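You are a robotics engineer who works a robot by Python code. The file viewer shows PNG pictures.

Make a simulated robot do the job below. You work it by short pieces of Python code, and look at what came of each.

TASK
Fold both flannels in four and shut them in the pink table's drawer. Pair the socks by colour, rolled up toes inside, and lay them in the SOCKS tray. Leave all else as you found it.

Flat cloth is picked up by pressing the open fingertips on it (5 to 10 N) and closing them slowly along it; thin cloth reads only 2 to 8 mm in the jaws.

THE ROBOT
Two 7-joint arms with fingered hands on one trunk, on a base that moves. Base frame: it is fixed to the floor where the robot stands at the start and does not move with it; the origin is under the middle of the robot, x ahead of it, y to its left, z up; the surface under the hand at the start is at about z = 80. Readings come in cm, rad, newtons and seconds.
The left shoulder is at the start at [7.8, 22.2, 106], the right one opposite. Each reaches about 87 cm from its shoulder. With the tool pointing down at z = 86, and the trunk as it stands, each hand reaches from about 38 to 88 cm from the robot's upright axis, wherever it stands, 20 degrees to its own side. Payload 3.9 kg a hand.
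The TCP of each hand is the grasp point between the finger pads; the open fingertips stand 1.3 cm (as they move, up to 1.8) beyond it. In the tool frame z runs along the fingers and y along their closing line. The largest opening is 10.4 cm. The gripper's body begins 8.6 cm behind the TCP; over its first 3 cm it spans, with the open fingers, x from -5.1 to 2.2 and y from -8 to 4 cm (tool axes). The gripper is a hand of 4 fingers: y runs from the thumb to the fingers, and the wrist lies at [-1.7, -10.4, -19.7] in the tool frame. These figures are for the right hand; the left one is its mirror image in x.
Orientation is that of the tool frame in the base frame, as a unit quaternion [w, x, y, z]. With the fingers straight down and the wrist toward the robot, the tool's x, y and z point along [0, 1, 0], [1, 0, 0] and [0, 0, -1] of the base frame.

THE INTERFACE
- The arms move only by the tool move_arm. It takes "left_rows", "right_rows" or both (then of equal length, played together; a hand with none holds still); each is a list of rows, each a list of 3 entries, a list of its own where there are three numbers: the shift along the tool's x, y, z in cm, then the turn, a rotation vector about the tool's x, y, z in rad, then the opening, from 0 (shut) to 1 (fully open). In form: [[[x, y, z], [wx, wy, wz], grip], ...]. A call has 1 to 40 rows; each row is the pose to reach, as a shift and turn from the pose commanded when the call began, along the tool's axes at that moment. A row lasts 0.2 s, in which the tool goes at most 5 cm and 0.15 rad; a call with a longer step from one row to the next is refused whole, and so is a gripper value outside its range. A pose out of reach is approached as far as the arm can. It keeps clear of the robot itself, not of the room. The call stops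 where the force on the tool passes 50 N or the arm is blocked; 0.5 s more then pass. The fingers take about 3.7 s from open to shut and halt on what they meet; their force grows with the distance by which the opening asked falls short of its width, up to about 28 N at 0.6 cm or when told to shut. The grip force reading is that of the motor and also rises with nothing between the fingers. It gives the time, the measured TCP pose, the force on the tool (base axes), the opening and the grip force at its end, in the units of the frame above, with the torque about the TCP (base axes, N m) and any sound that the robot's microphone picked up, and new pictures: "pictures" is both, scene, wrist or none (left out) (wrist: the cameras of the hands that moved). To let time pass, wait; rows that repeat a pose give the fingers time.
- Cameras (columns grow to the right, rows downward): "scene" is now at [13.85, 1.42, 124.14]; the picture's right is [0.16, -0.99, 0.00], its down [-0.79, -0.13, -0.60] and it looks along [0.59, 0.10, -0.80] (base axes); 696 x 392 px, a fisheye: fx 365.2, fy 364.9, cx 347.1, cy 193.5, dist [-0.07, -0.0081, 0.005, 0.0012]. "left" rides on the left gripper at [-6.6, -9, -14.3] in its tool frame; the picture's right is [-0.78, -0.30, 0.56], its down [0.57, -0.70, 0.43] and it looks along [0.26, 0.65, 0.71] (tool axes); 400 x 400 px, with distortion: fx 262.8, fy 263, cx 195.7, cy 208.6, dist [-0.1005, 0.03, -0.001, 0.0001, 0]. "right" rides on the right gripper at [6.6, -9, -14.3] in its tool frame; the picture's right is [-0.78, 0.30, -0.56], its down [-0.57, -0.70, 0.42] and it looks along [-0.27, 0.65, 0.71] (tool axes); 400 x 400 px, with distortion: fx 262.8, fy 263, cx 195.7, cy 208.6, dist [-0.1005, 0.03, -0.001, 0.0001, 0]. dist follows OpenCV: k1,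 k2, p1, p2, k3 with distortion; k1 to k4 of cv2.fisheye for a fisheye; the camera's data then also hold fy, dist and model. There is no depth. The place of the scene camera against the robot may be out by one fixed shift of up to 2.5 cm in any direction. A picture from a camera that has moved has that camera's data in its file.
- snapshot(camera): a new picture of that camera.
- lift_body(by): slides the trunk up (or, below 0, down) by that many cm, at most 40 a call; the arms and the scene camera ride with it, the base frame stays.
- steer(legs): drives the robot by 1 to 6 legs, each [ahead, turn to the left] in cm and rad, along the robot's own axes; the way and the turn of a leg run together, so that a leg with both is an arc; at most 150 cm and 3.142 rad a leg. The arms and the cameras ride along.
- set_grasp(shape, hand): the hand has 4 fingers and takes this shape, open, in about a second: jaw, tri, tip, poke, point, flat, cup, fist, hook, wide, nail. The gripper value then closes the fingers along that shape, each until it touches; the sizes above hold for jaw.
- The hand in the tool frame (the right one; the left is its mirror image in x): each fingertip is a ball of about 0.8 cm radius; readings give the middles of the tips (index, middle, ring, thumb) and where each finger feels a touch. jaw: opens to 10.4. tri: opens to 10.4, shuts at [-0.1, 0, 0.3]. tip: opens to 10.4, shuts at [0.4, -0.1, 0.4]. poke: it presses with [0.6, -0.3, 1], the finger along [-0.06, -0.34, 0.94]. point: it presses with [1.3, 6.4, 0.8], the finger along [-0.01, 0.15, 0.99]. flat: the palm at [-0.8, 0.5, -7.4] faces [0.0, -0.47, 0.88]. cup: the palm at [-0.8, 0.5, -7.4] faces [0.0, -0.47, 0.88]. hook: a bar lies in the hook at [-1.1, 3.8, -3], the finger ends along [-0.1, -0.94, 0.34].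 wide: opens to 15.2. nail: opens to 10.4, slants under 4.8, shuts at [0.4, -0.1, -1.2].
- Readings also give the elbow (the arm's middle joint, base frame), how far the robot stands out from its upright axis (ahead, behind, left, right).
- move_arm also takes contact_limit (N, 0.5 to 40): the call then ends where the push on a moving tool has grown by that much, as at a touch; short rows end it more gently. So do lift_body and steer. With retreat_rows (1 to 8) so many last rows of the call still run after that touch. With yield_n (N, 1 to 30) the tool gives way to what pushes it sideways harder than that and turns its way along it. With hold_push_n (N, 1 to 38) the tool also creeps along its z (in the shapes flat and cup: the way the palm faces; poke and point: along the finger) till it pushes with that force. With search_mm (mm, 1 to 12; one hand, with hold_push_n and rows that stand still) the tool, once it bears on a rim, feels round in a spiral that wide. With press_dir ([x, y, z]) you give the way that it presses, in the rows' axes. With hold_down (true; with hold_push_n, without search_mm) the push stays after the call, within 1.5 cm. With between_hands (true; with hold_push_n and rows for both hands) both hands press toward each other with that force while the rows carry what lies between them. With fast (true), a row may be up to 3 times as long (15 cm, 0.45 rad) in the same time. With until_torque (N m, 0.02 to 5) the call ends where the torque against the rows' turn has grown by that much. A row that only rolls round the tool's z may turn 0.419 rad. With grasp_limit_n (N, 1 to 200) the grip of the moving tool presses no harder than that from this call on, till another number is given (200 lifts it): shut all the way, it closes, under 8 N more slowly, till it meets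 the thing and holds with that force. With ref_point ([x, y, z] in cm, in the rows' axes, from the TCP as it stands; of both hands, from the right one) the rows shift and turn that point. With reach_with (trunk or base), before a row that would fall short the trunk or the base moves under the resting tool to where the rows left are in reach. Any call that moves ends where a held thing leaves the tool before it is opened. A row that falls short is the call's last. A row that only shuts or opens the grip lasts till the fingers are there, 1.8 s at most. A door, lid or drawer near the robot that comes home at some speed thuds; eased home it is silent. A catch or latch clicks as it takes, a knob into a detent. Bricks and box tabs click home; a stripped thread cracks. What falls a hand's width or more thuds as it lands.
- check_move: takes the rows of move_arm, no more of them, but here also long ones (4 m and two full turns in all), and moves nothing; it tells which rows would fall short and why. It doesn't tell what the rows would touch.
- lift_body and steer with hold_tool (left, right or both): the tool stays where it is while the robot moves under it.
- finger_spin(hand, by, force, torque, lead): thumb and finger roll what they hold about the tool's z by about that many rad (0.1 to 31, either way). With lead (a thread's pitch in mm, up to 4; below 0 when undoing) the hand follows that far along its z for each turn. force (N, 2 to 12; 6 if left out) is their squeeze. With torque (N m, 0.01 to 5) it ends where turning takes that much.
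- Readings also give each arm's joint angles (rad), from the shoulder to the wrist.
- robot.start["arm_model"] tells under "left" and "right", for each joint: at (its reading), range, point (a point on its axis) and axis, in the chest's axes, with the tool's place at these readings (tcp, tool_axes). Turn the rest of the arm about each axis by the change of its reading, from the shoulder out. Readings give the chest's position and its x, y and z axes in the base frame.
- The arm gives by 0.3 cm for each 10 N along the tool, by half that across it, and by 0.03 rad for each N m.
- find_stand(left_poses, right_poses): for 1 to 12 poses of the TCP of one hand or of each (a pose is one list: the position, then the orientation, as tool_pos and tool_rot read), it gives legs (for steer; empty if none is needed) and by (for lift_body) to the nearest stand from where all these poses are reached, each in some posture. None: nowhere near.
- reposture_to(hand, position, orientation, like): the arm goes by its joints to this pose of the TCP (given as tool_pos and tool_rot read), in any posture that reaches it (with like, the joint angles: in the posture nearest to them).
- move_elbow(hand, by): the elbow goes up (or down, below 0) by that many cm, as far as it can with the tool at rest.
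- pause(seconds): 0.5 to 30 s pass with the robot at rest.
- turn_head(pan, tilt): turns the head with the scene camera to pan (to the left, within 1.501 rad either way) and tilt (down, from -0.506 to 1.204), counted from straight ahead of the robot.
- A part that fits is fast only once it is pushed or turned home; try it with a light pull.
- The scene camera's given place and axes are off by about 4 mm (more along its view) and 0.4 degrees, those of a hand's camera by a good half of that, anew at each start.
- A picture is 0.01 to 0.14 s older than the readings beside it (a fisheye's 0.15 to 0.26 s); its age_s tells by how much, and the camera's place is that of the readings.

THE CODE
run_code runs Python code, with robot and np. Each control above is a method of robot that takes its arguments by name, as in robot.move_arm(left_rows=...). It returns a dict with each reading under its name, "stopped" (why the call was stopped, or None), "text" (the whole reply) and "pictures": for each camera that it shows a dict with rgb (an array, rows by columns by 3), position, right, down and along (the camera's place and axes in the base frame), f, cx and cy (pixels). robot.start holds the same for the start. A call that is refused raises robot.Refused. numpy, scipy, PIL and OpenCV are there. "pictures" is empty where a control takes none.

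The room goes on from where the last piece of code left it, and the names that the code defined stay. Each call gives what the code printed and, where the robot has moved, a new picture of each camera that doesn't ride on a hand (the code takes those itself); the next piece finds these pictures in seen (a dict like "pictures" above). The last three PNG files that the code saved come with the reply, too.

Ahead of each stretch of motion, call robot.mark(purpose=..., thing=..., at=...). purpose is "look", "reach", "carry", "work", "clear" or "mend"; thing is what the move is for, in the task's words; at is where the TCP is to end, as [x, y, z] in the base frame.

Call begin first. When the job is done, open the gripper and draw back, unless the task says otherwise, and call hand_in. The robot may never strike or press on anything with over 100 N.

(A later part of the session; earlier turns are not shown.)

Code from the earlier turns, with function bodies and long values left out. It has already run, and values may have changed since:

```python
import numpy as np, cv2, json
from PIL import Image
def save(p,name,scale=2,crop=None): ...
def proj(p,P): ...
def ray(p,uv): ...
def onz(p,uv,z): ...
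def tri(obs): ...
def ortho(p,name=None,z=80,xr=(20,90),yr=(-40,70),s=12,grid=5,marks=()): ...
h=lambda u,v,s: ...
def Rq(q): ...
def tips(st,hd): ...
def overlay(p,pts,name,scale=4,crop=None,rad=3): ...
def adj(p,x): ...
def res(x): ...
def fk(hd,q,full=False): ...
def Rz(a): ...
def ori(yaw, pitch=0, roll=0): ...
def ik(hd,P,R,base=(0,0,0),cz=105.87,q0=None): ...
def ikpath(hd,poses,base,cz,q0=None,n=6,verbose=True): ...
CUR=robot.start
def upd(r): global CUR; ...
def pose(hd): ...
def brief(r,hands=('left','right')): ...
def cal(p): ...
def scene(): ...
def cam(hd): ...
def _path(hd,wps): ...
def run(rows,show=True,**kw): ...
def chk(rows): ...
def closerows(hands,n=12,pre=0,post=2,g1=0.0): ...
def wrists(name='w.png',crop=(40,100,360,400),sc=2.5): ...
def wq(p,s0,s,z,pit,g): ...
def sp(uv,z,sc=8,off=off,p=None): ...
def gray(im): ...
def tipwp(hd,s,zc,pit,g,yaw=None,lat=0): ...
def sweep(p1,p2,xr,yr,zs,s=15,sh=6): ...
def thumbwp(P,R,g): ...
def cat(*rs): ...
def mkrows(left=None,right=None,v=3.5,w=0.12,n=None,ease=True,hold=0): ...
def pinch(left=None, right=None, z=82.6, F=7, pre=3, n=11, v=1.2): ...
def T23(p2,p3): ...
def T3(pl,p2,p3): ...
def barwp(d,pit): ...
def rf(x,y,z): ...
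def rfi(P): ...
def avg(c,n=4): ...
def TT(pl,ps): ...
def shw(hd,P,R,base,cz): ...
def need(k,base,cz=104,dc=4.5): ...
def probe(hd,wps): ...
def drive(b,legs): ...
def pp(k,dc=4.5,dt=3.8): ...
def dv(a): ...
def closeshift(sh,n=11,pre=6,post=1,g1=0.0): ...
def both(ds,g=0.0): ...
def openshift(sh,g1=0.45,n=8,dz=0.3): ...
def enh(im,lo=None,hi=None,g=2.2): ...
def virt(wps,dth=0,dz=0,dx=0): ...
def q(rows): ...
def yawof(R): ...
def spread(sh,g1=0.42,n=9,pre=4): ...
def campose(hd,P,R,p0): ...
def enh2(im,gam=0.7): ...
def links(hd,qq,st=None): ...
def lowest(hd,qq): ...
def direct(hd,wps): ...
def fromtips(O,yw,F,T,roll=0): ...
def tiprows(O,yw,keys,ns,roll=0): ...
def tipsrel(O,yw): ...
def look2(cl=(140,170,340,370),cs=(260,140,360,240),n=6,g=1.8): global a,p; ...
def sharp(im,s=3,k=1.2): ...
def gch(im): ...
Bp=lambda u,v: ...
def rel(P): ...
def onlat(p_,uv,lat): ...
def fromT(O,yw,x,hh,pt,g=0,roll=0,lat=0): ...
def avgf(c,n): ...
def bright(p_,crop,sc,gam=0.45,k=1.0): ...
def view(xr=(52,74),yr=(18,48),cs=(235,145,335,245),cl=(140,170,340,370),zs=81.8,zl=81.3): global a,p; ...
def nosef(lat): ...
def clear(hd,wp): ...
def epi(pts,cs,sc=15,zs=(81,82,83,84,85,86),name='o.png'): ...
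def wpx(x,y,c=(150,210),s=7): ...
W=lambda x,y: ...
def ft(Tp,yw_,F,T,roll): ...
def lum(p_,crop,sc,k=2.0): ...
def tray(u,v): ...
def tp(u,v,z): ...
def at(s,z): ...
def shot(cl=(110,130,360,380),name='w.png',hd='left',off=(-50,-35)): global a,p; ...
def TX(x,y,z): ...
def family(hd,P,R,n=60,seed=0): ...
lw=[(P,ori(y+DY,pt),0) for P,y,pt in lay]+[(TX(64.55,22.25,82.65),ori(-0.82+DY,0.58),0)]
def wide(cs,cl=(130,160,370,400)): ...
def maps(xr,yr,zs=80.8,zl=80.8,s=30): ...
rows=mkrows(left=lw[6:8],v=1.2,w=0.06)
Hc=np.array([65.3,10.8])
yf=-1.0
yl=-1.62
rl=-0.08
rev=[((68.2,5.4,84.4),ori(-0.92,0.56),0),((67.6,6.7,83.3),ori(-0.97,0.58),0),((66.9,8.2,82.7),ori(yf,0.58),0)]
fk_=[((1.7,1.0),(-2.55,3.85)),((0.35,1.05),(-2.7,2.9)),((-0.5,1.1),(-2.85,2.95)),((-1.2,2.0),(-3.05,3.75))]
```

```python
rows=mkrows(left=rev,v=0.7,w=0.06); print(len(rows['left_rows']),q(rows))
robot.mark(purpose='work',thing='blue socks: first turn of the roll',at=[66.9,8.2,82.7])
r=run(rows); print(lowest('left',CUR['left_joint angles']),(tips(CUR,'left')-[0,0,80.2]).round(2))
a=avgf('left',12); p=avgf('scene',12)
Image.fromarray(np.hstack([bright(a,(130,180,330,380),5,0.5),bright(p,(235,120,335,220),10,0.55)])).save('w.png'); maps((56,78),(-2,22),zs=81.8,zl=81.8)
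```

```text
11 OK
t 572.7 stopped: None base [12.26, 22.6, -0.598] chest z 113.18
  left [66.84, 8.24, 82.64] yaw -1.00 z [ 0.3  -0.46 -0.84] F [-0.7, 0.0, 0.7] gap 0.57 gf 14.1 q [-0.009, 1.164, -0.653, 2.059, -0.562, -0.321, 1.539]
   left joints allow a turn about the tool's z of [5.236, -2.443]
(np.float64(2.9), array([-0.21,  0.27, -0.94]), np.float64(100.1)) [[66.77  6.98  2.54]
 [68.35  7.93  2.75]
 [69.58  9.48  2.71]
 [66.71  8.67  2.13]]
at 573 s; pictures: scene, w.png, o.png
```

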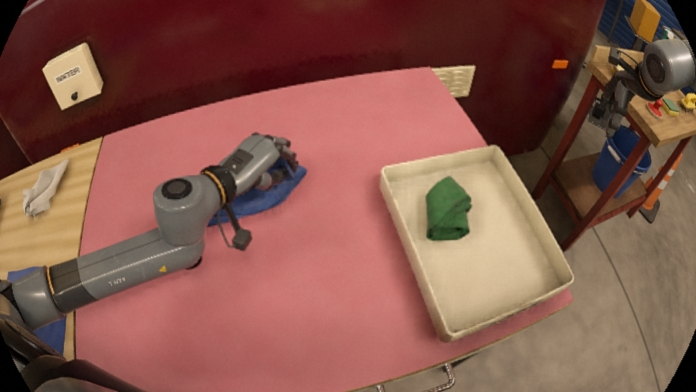

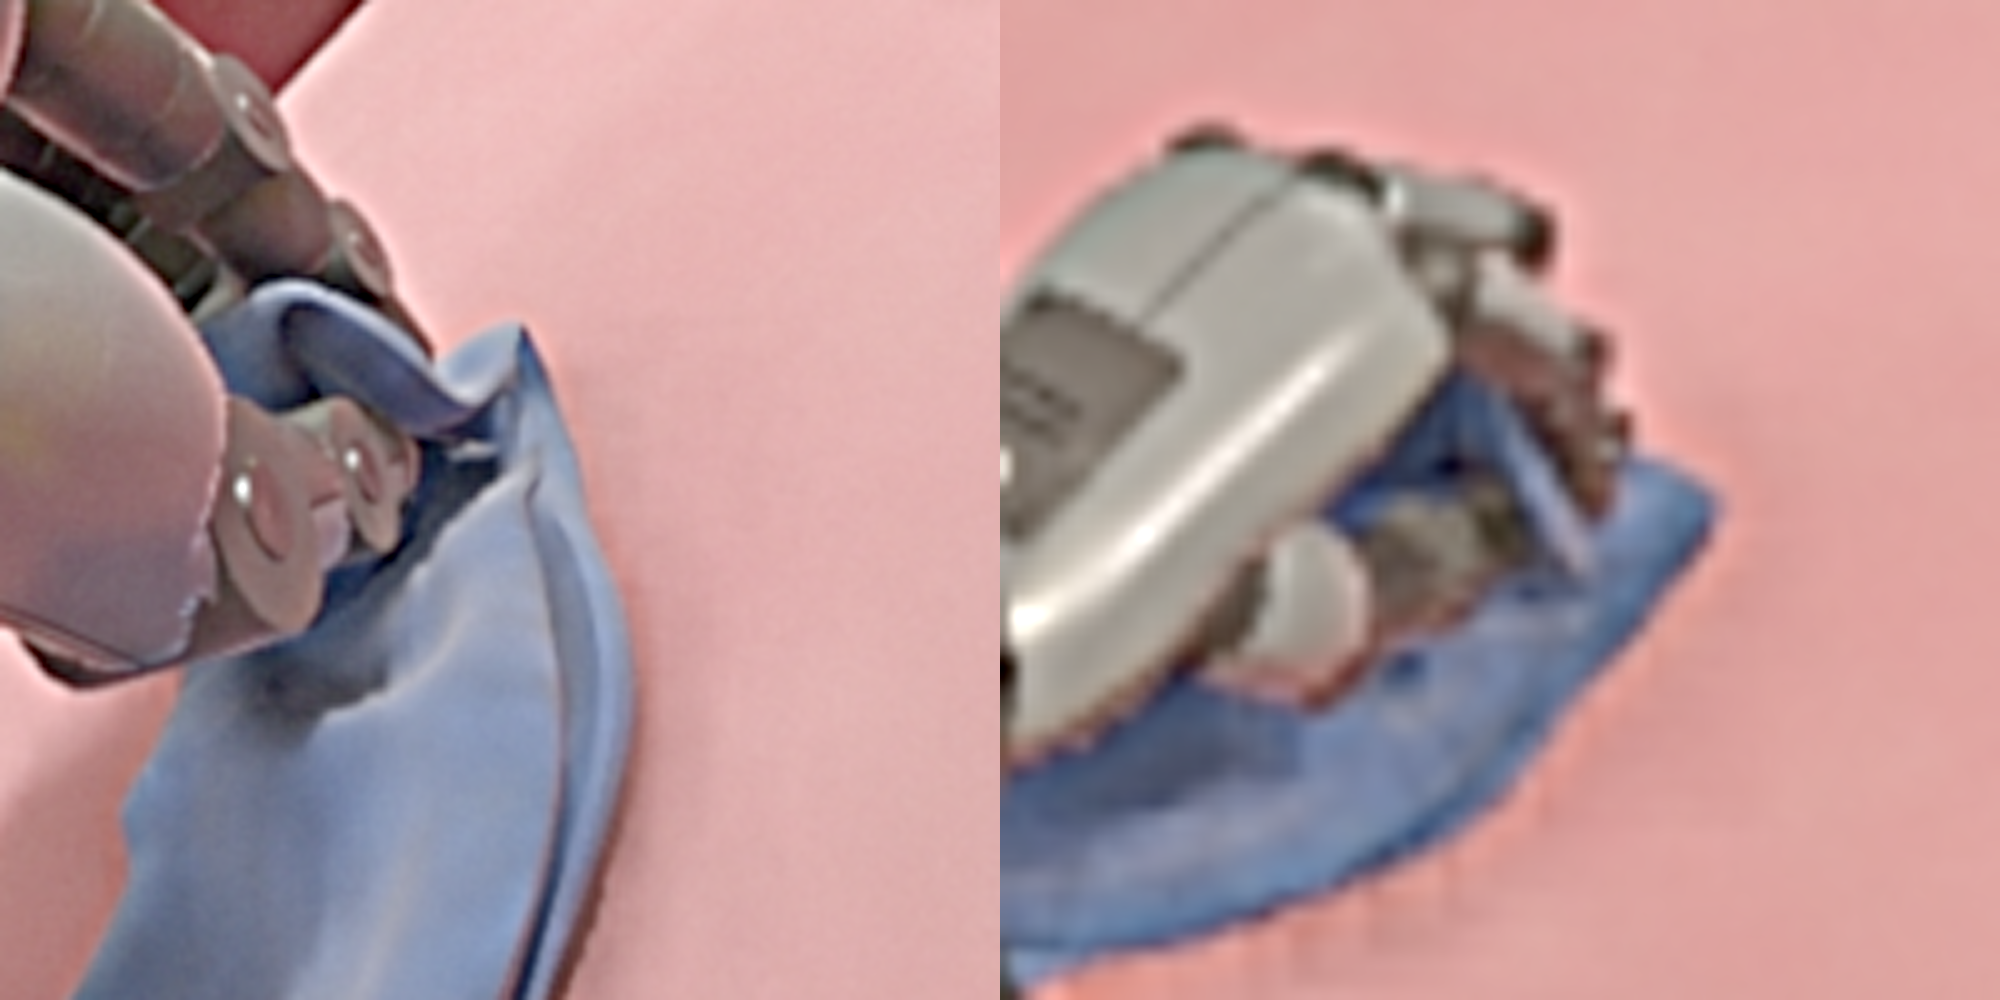

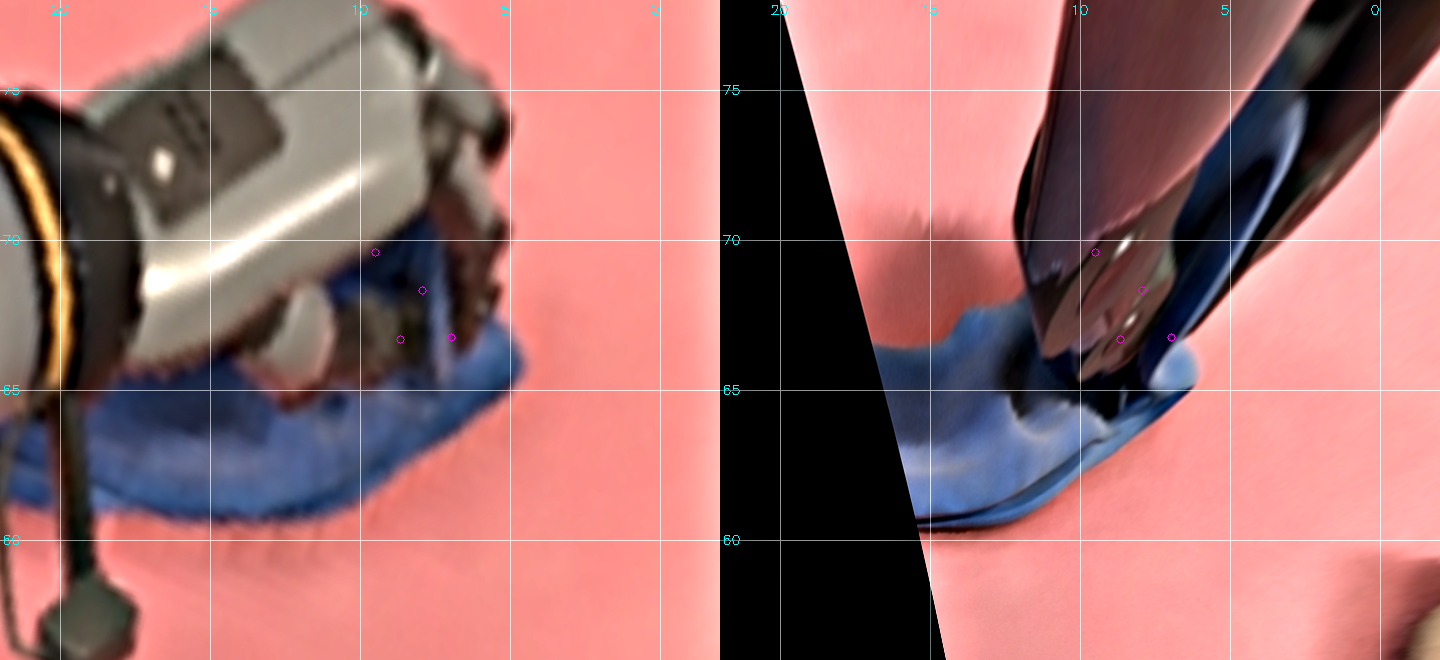

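```python
B0=np.array([66.84,8.24]); fw=-dv(-1.02)
def fp(s,z): return np.array([*(B0+s*fw),z])
wp=[(fp(0.3,84.2),ori(-1.0,0.66),0),(fp(1.5,85.3),ori(-1.02,0.72),0)]
print(clear('left',wp+[(fp(2.3,84.3),ori(-1.03,0.66),0),(fp(3.0,83.3),ori(-1.04,0.61),0),(fp(3.4,82.7),ori(-1.05,0.58),0)]))
r=run(mkrows(left=wp,v=0.7,w=0.05))
a=avgf('left',12); p=avgf('scene',12)
Image.fromarray(np.hstack([bright(a,(130,180,330,380),5,0.45),bright(p,(225,120,325,220),10,0.55)])).save('w.png'); maps((56,78),(-2,22),zs=81.3,zl=81.3)
```

```text
[66.7  8.5 84.2] [-0.14  1.07 -0.51  2.06 -0.69 -0.24  1.56] 0.0 0.0 margin 0.45 low 2.8 elbow z 97.9
[66.1  9.5 85.3] [-0.26  0.97 -0.38  2.07 -0.77 -0.13  1.54] 0.02 0.001 margin 0.44 low 2.7 elbow z 96.1
[65.6 10.2 84.3] [-0.24  1.07 -0.42  2.09 -0.72 -0.16  1.56] 0.01 0.0 margin 0.43 low 2.9 elbow z 98.3
[65.3 10.8 83.3] [-0.23  1.14 -0.46  2.1  -0.68 -0.18  1.58] 0.01 0.0 margin 0.42 low 2.9 elbow z 99.9
[65.1 11.1 82.7] [-0.21  1.18 -0.48  2.1  -0.66 -0.19  1.58] 0.0 0.0 margin 0.41 low 2.9 elbow z 100.8
2.7
t 575.1 stopped: None base [12.26, 22.6, -0.598] chest z 113.18
  left [66.07, 9.44, 85.32] yaw -1.02 z [ 0.34 -0.57 -0.75] F [-0.9, 0.1, -0.2] gap 0.57 gf 14.1 q [-0.241, 0.963, -0.387, 2.066, -0.757, -0.131, 1.524]
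   left joints allow a turn about the tool's z of [4.887, -2.443]
at 575 s; pictures: scene, w.png, o.png
```

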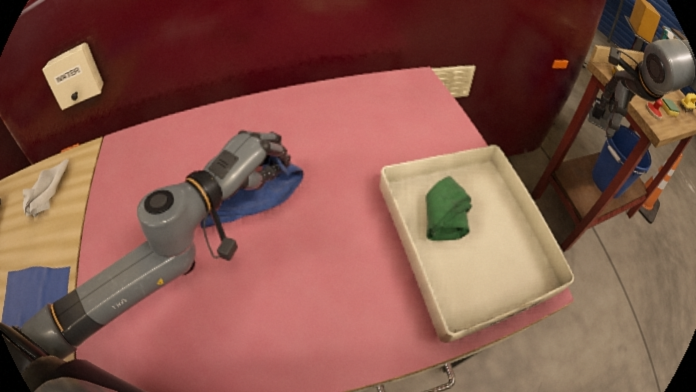

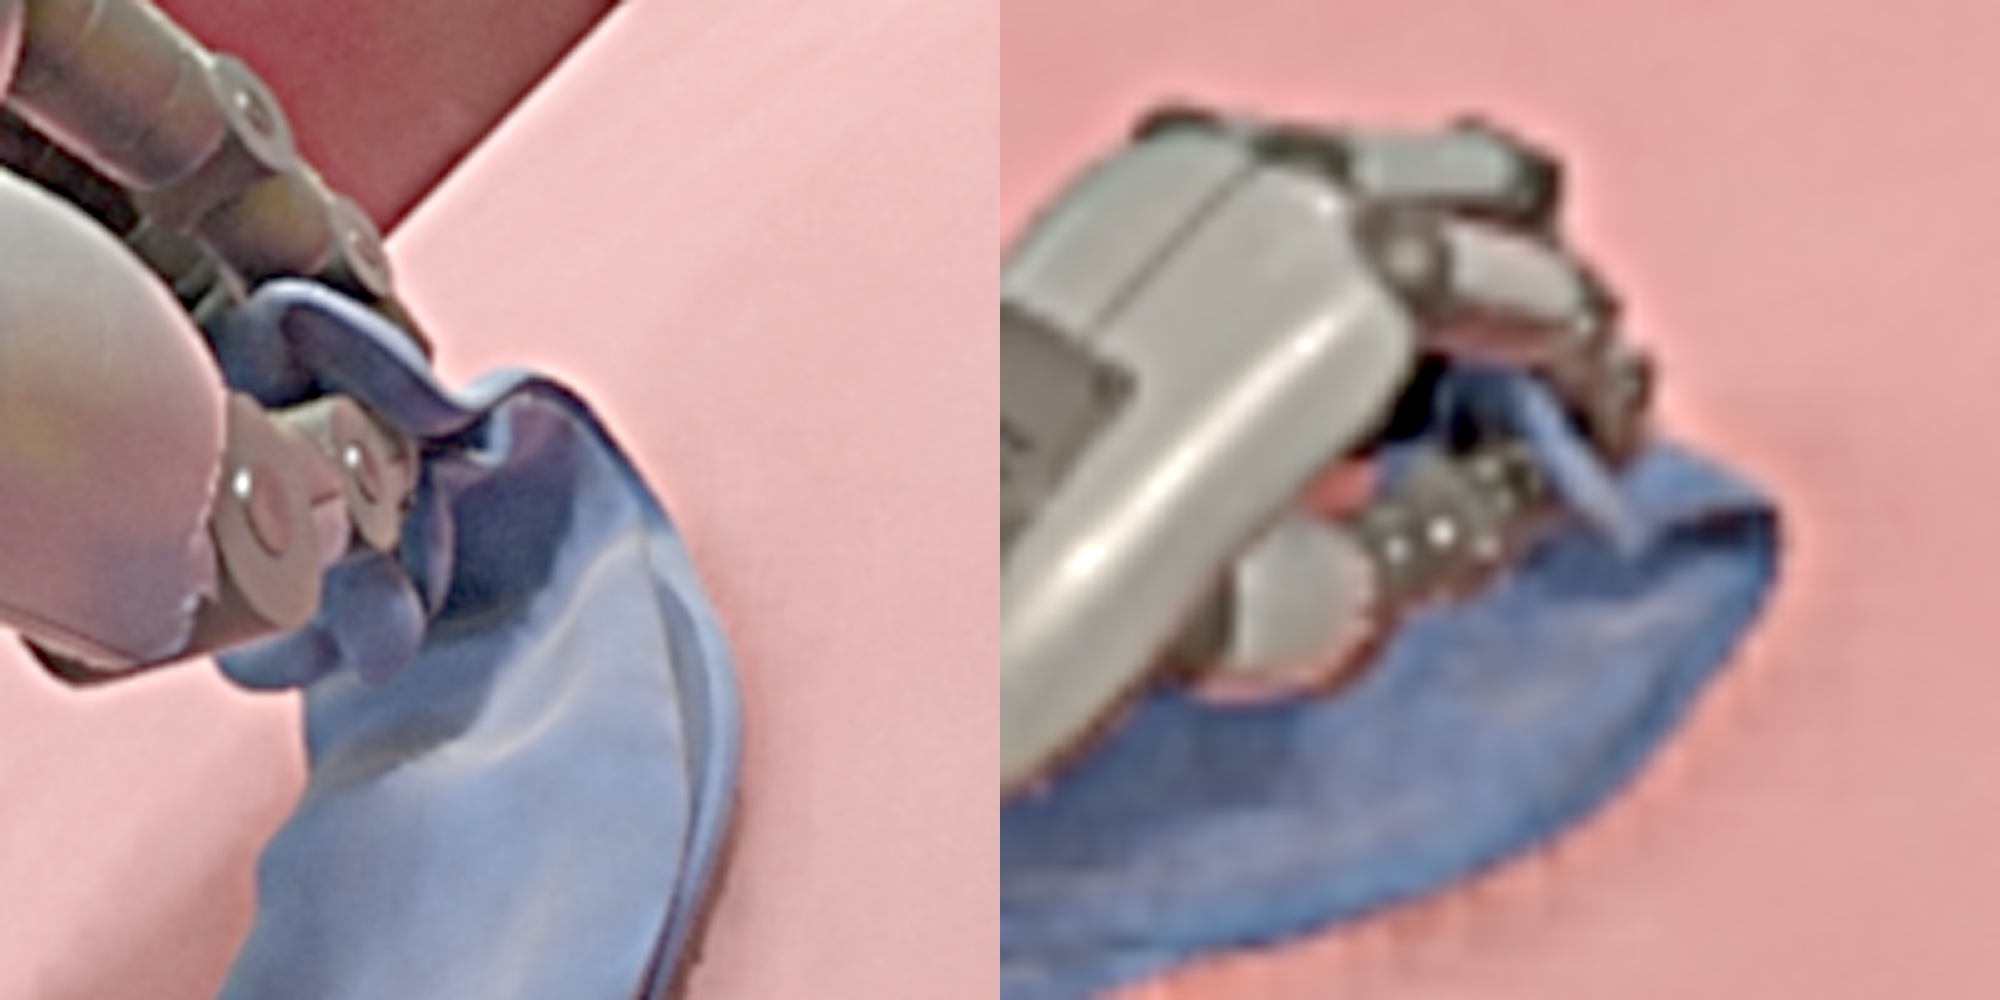

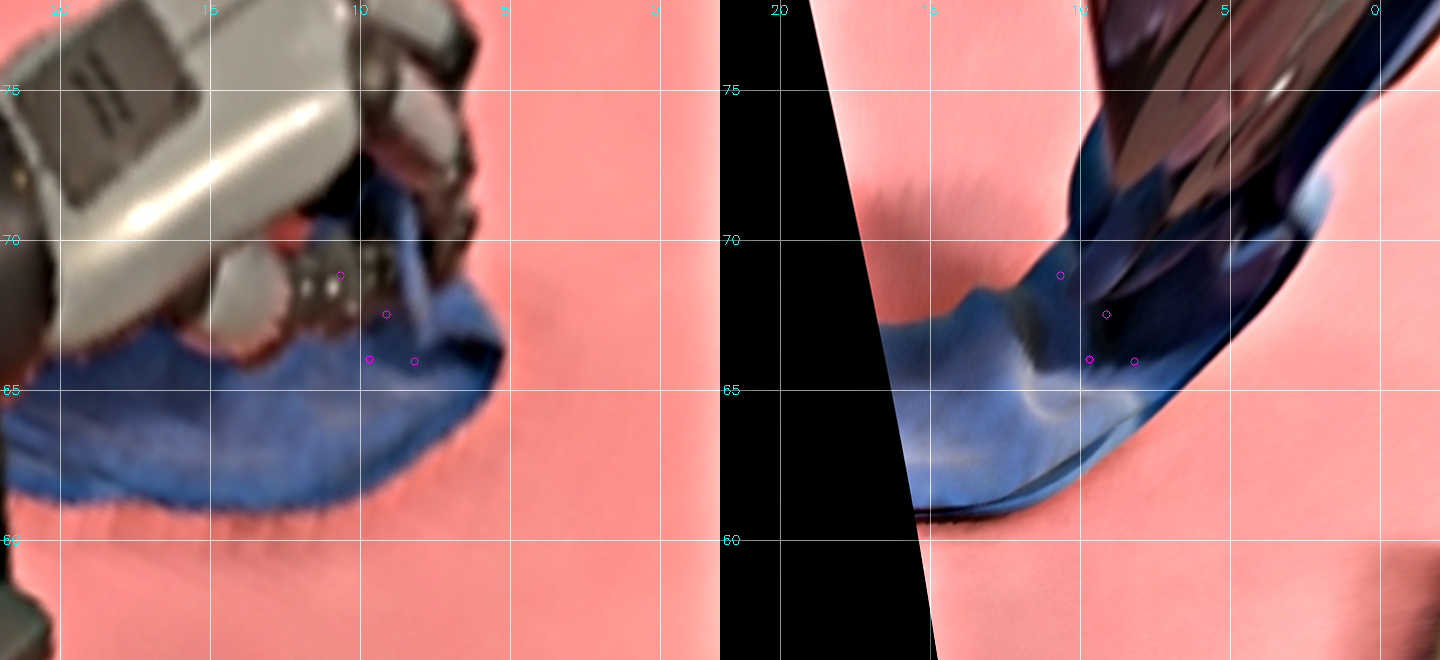

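```python
wp=[(fp(1.2,84.2),ori(-1.02,0.70),0),(fp(2.0,83.8),ori(-1.02,0.68),0),(fp(3.2,83.4),ori(-1.02,0.65),0),(fp(4.2,83.15),ori(-1.02,0.63),0)]
print(clear('left',wp))
r=run(mkrows(left=wp,v=0.5,w=0.05))
a=avgf('left',12); p=avgf('scene',12)
Image.fromarray(np.hstack([bright(a,(130,180,330,380),5,0.45),bright(p,(215,125,315,225),10,0.55)])).save('w.png'); maps((56,78),(-2,22),zs=81.8,zl=81.3)
```

```text
[66.2  9.3 84.2] [-0.23  0.97 -0.41  2.05 -0.75 -0.14  1.52] 0.0 0.0 margin 0.46 low 2.0 elbow z 96.0
[65.8  9.9 83.8] [-0.25  1.   -0.41  2.06 -0.75 -0.15  1.53] 0.0 0.0 margin 0.45 low 2.0 elbow z 96.6
[65.2 11.  83.4] [-0.28  1.04 -0.4   2.09 -0.73 -0.16  1.54] 0.0 0.0 margin 0.42 low 2.2 elbow z 97.8
[64.6 11.8 83.2] [-0.32  1.07 -0.39  2.11 -0.72 -0.16  1.54] 0.0 0.0 margin 0.4 low 2.4 elbow z 98.7
2.0
t 577.9 stopped: None base [12.26, 22.6, -0.598] chest z 113.18
  left [64.67, 11.83, 83.12] yaw -1.02 z [ 0.31 -0.51 -0.81] F [-0.7, 0.1, 0.3] gap 0.57 gf 13.7 q [-0.3, 1.066, -0.403, 2.107, -0.712, -0.162, 1.531]
   left joints allow a turn about the tool's z of [4.887, -2.443]
at 578 s; pictures: scene, w.png, o.png
```

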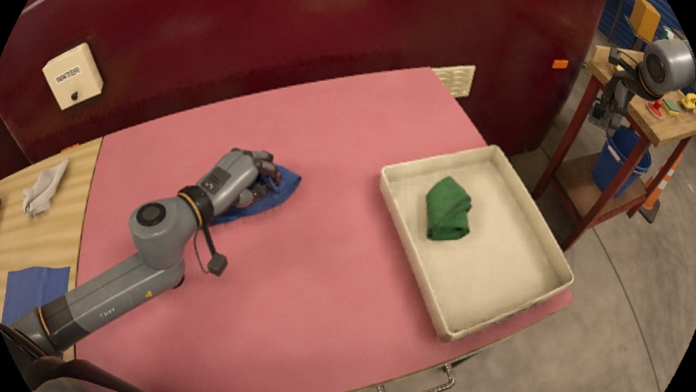

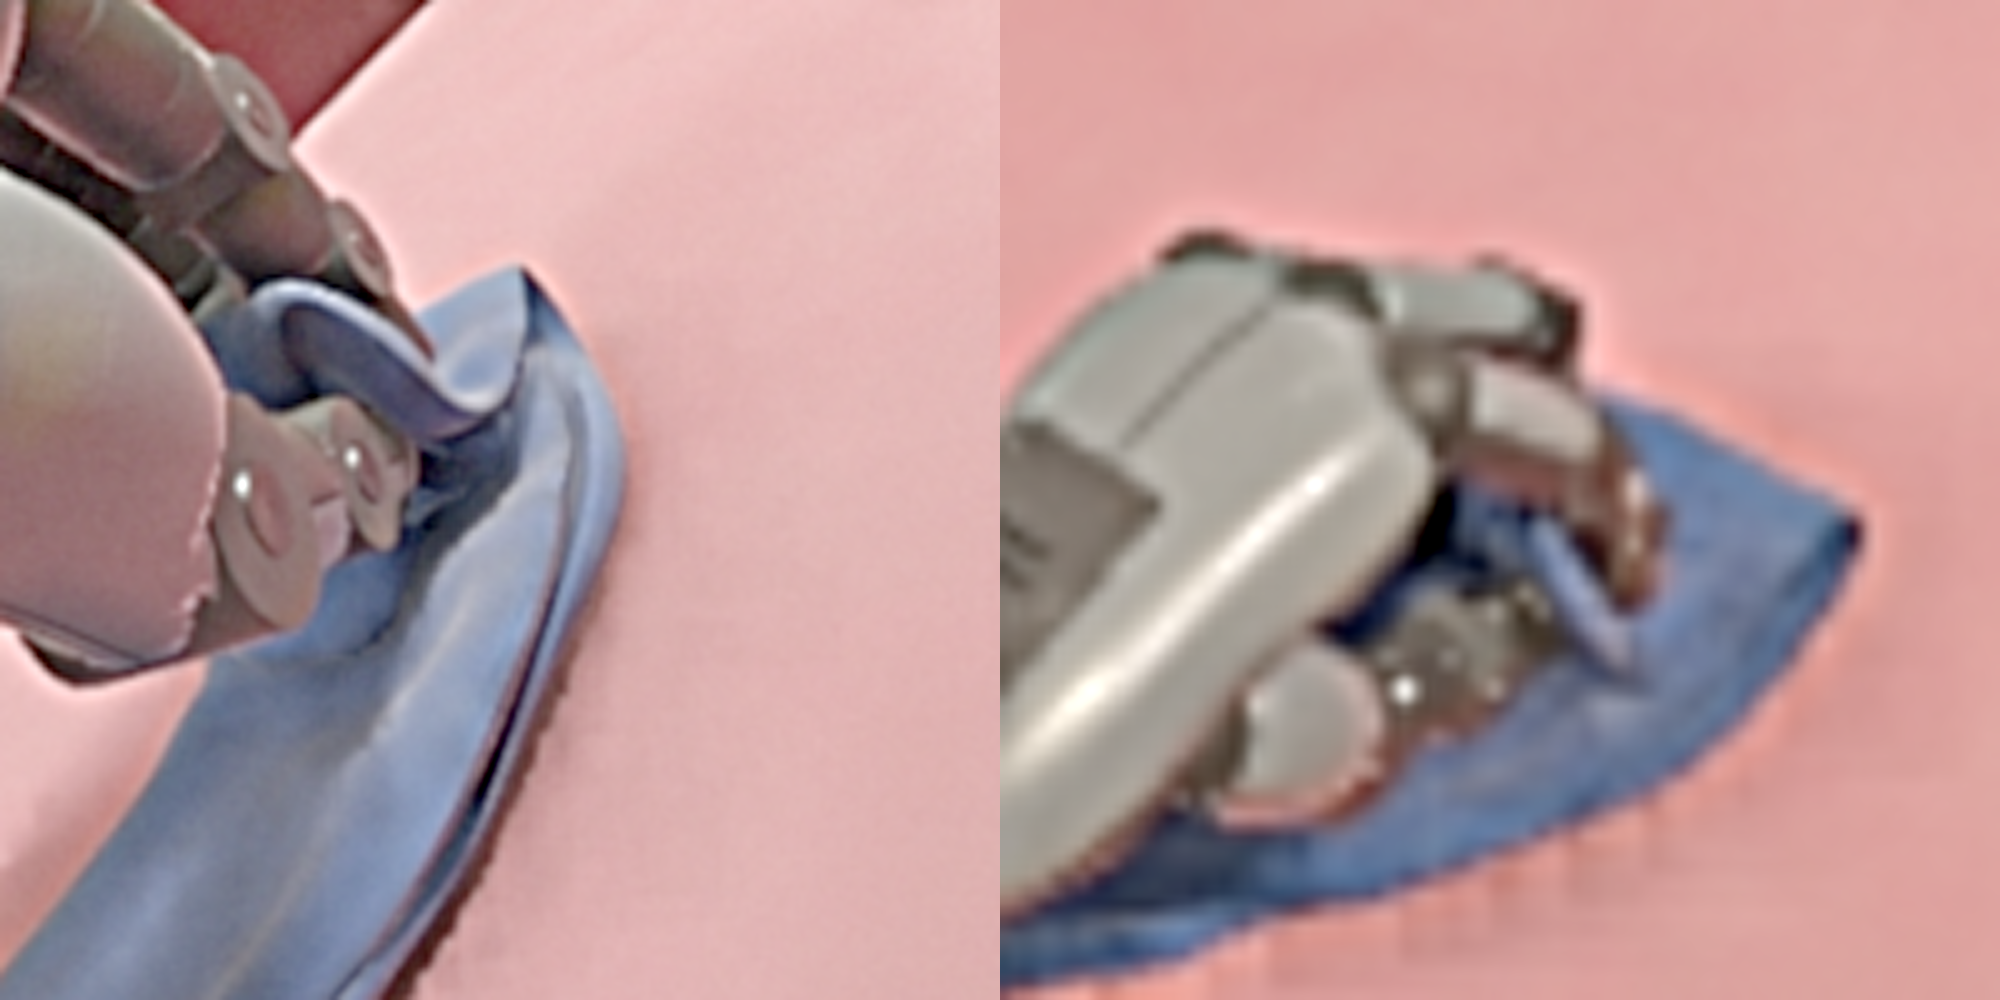

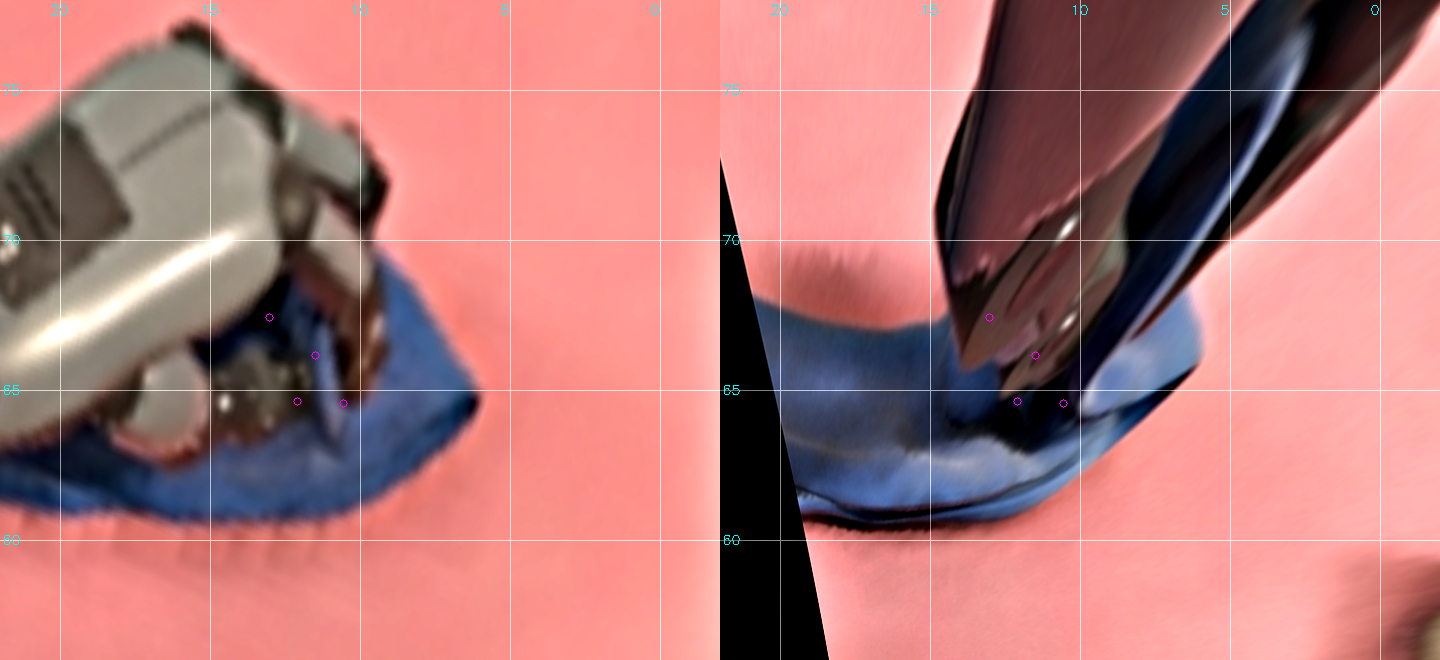

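```python
a=avgf('left',40)
Image.fromarray(bright(a,(165,235,255,325),11,0.35,1.8)).save('w.png')
```

```text
at 578 s; pictures: w.png
```

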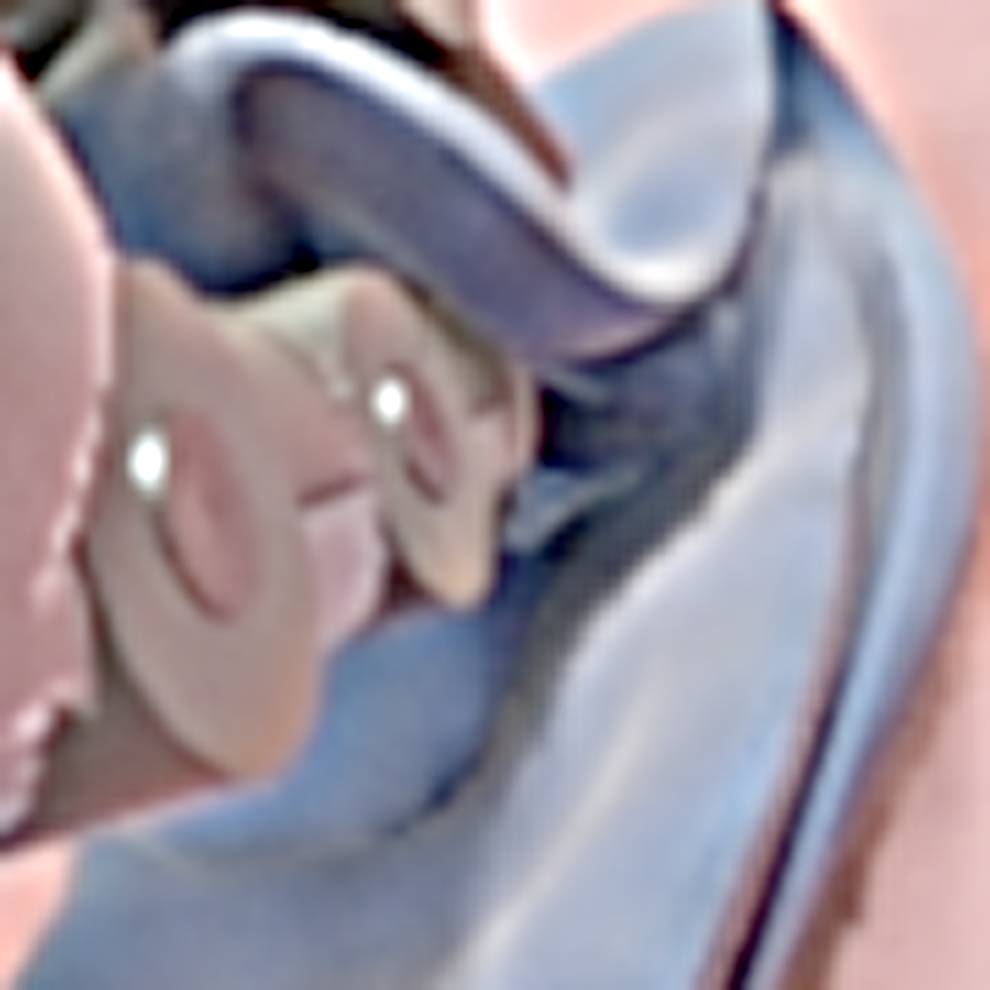

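```python
wp=[(fp(4.0,82.7),ori(-1.02,0.59),0),(fp(2.8,82.65),ori(-1.02,0.58),0),(fp(1.5,82.65),ori(-1.02,0.58),0)]
print(clear('left',wp))
r=run(mkrows(left=wp,v=0.55,w=0.05))
a=avgf('left',20); p=avgf('scene',12)
Image.fromarray(np.hstack([bright(a,(150,210,275,335),8,0.4,1.5),bright(p,(225,125,325,225),10,0.55)])).save('w.png'); maps((56,78),(-2,22),zs=81.8,zl=81.3)
```

```text
[64.7 11.6 82.7] [-0.26  1.15 -0.45  2.12 -0.66 -0.21  1.55] 0.01 0.0 margin 0.39 low 2.7 elbow z 100.1
[65.4 10.6 82.6] [-0.18  1.17 -0.52  2.1  -0.62 -0.24  1.55] 0.0 0.0 margin 0.41 low 2.9 elbow z 100.5
[66.1  9.5 82.6] [-0.11  1.17 -0.57  2.08 -0.6  -0.26  1.54] 0.0 0.0 margin 0.43 low 2.9 elbow z 100.3
2.7
t 580.3 stopped: None base [12.26, 22.6, -0.598] chest z 113.25
  left [66.05, 9.54, 82.66] yaw -1.02 z [ 0.28 -0.47 -0.84] F [-0.9, 0.3, 0.3] gap 0.57 gf 14.1 q [-0.072, 1.196, -0.606, 2.073, -0.613, -0.267, 1.59]
   left joints allow a turn about the tool's z of [5.061, -2.443]
at 583 s; pictures: scene, w.png, o.png
```

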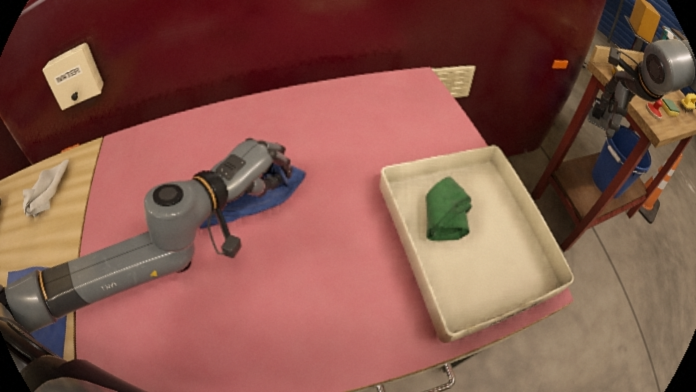

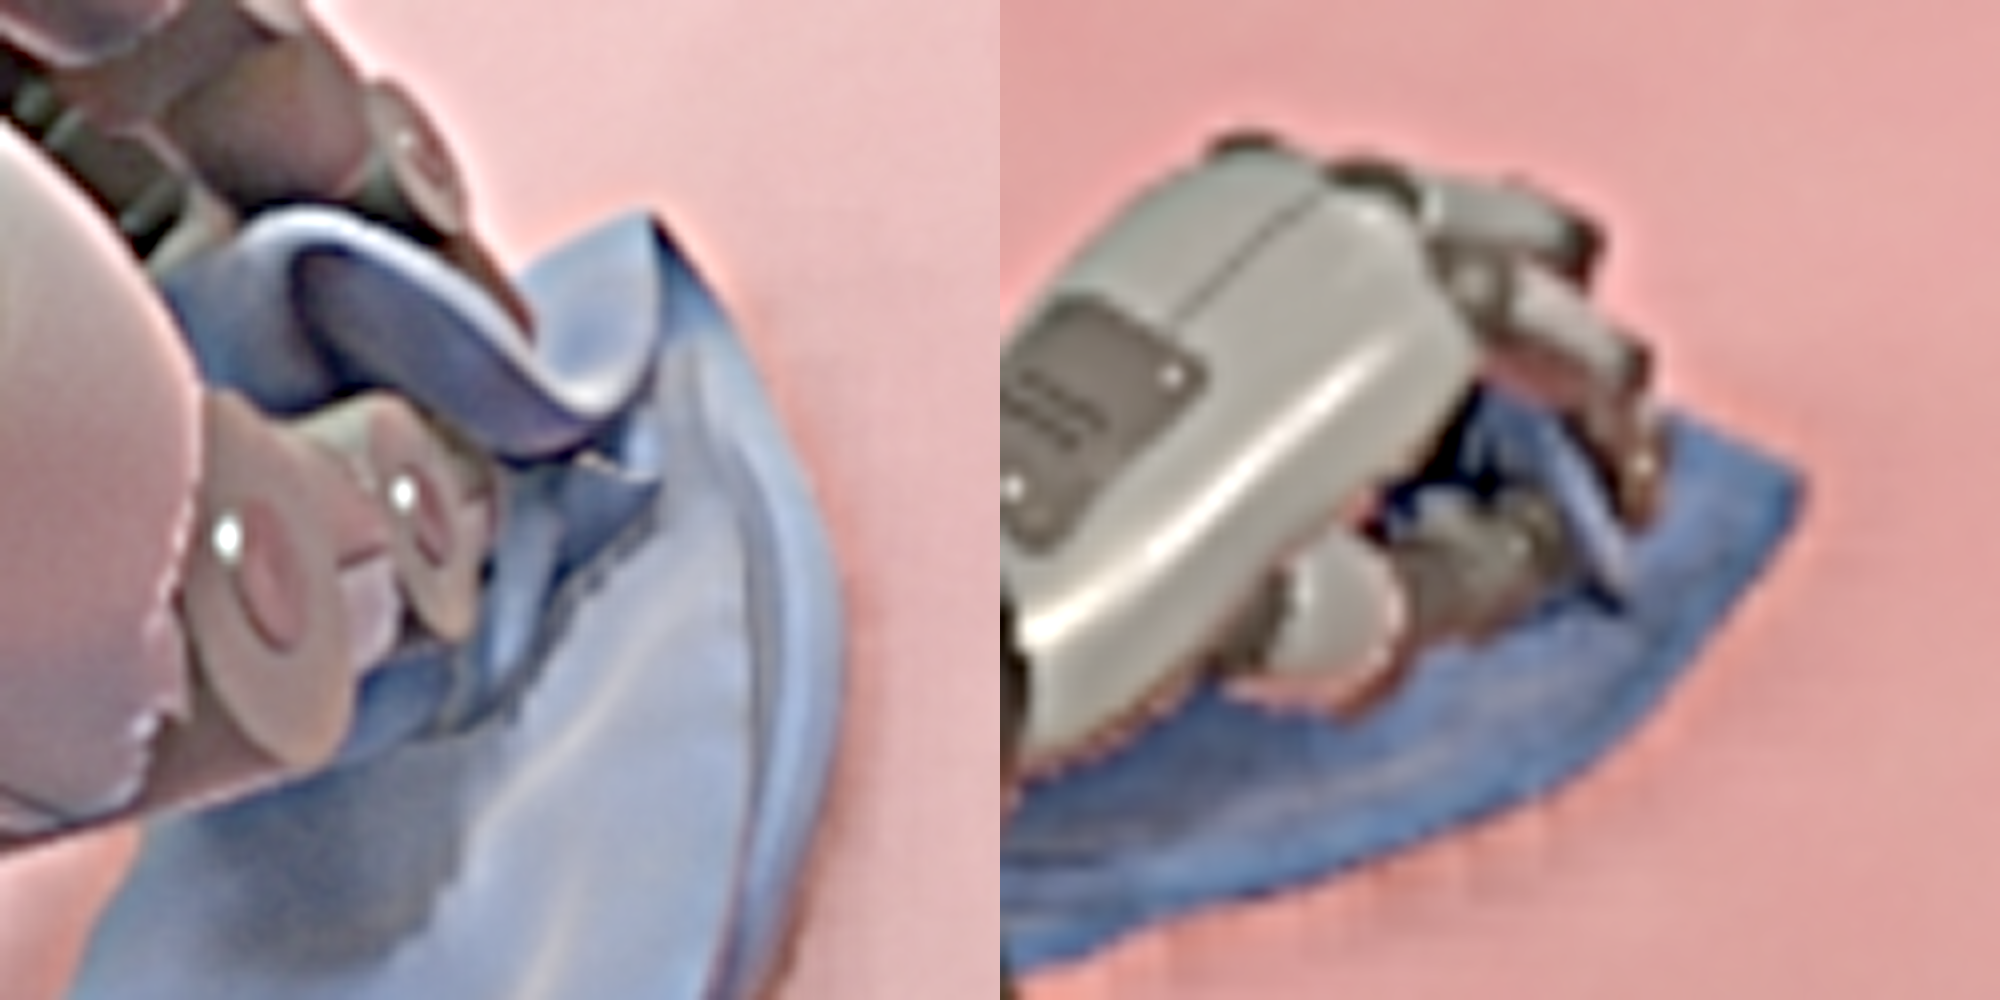

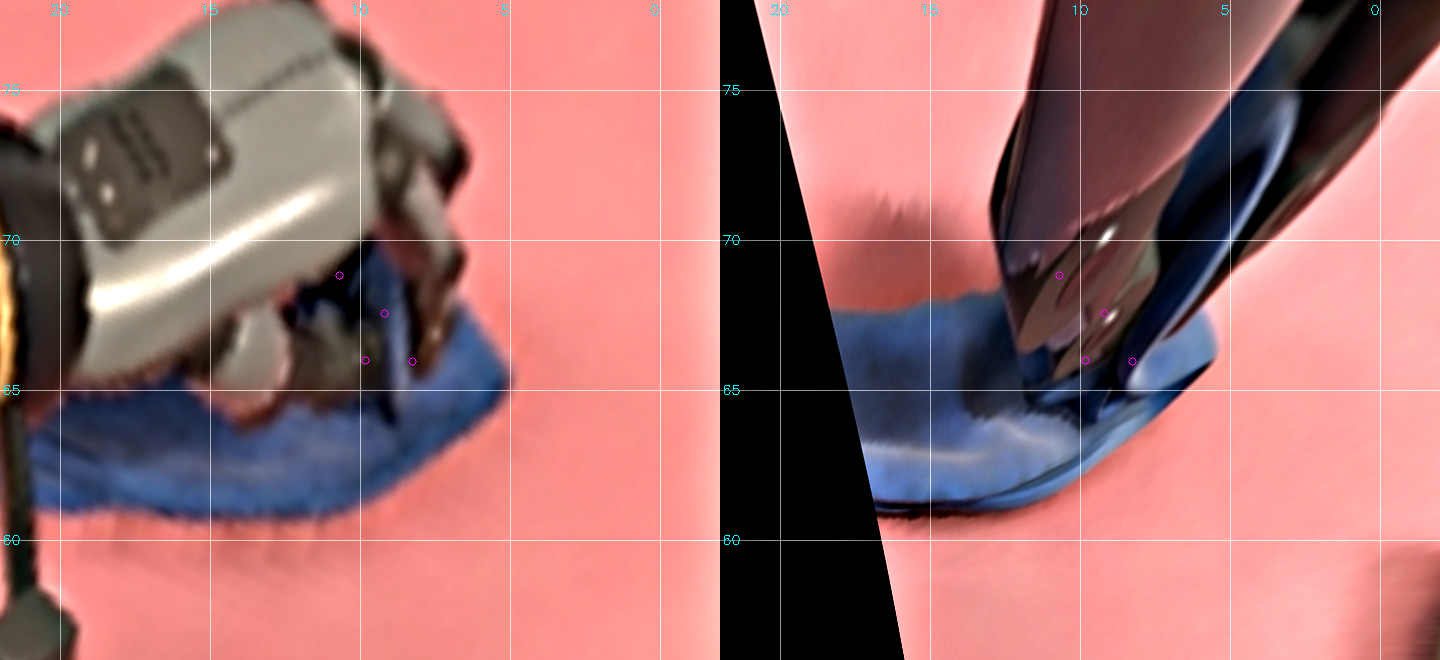

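```python
O2=np.array(CUR['left_tool_pos'][:2]); y2=-1.02
print(tipsrel(O2,y2))
rk=[((0.95,2.65),(-0.55,1.7)),((0.95,2.7),(-0.9,1.8)),((0.95,2.7),(-2.3,1.9)),((0.8,2.7),(-4.2,2.0))]
ws=tiprows(O2,y2,rk,[2,4,5]); print([ (w[0].round(2).tolist(),w[2]) for w in ws[:3]])
rows=direct('left',ws); print(q(rows))
robot.mark(purpose='clear',thing='blue socks: let the first turn drop',at=ws[-1][0].round(1).tolist())
r=run(rows); print(tipsrel(O2,y2))
a=avgf('left',20); p=avgf('scene',12)
Image.fromarray(np.hstack([bright(a,(140,190,300,350),6.25,0.45,1.5),bright(p,(225,125,325,225),10,0.55)])).save('w.png'); maps((56,78),(-2,22),zs=81.8,zl=81.8)
```

```text
[[1.02, -0.74, 2.55], [1.08, 1.1, 2.76], [0.46, 2.98, 2.72], [-0.27, 0.11, 2.16]]
[([66.01, 9.6, 82.75], np.float64(0.025)), ([65.98, 9.66, 82.79], np.float64(0.039)), ([65.9, 9.79, 82.82], np.float64(0.069))]
OK
t 588.3 stopped: None base [12.26, 22.6, -0.598] chest z 113.25
  left [65.11, 11.08, 82.94] yaw -1.02 z [ 0.08 -0.11 -0.99] F [-0.6, -0.1, -0.1] gap 3.15 gf 0.1 q [0.634, 1.546, -1.196, 2.307, 0.368, -0.579, 1.148]
   left joints allow a turn about the tool's z of [0.349, -2.094]
[[0.77, -0.85, 2.67], [0.78, 1.11, 2.63], [0.65, 3.13, 3.12], [-4.22, 0.01, 2.12]]
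at 588 s; pictures: scene, w.png, o.png
```

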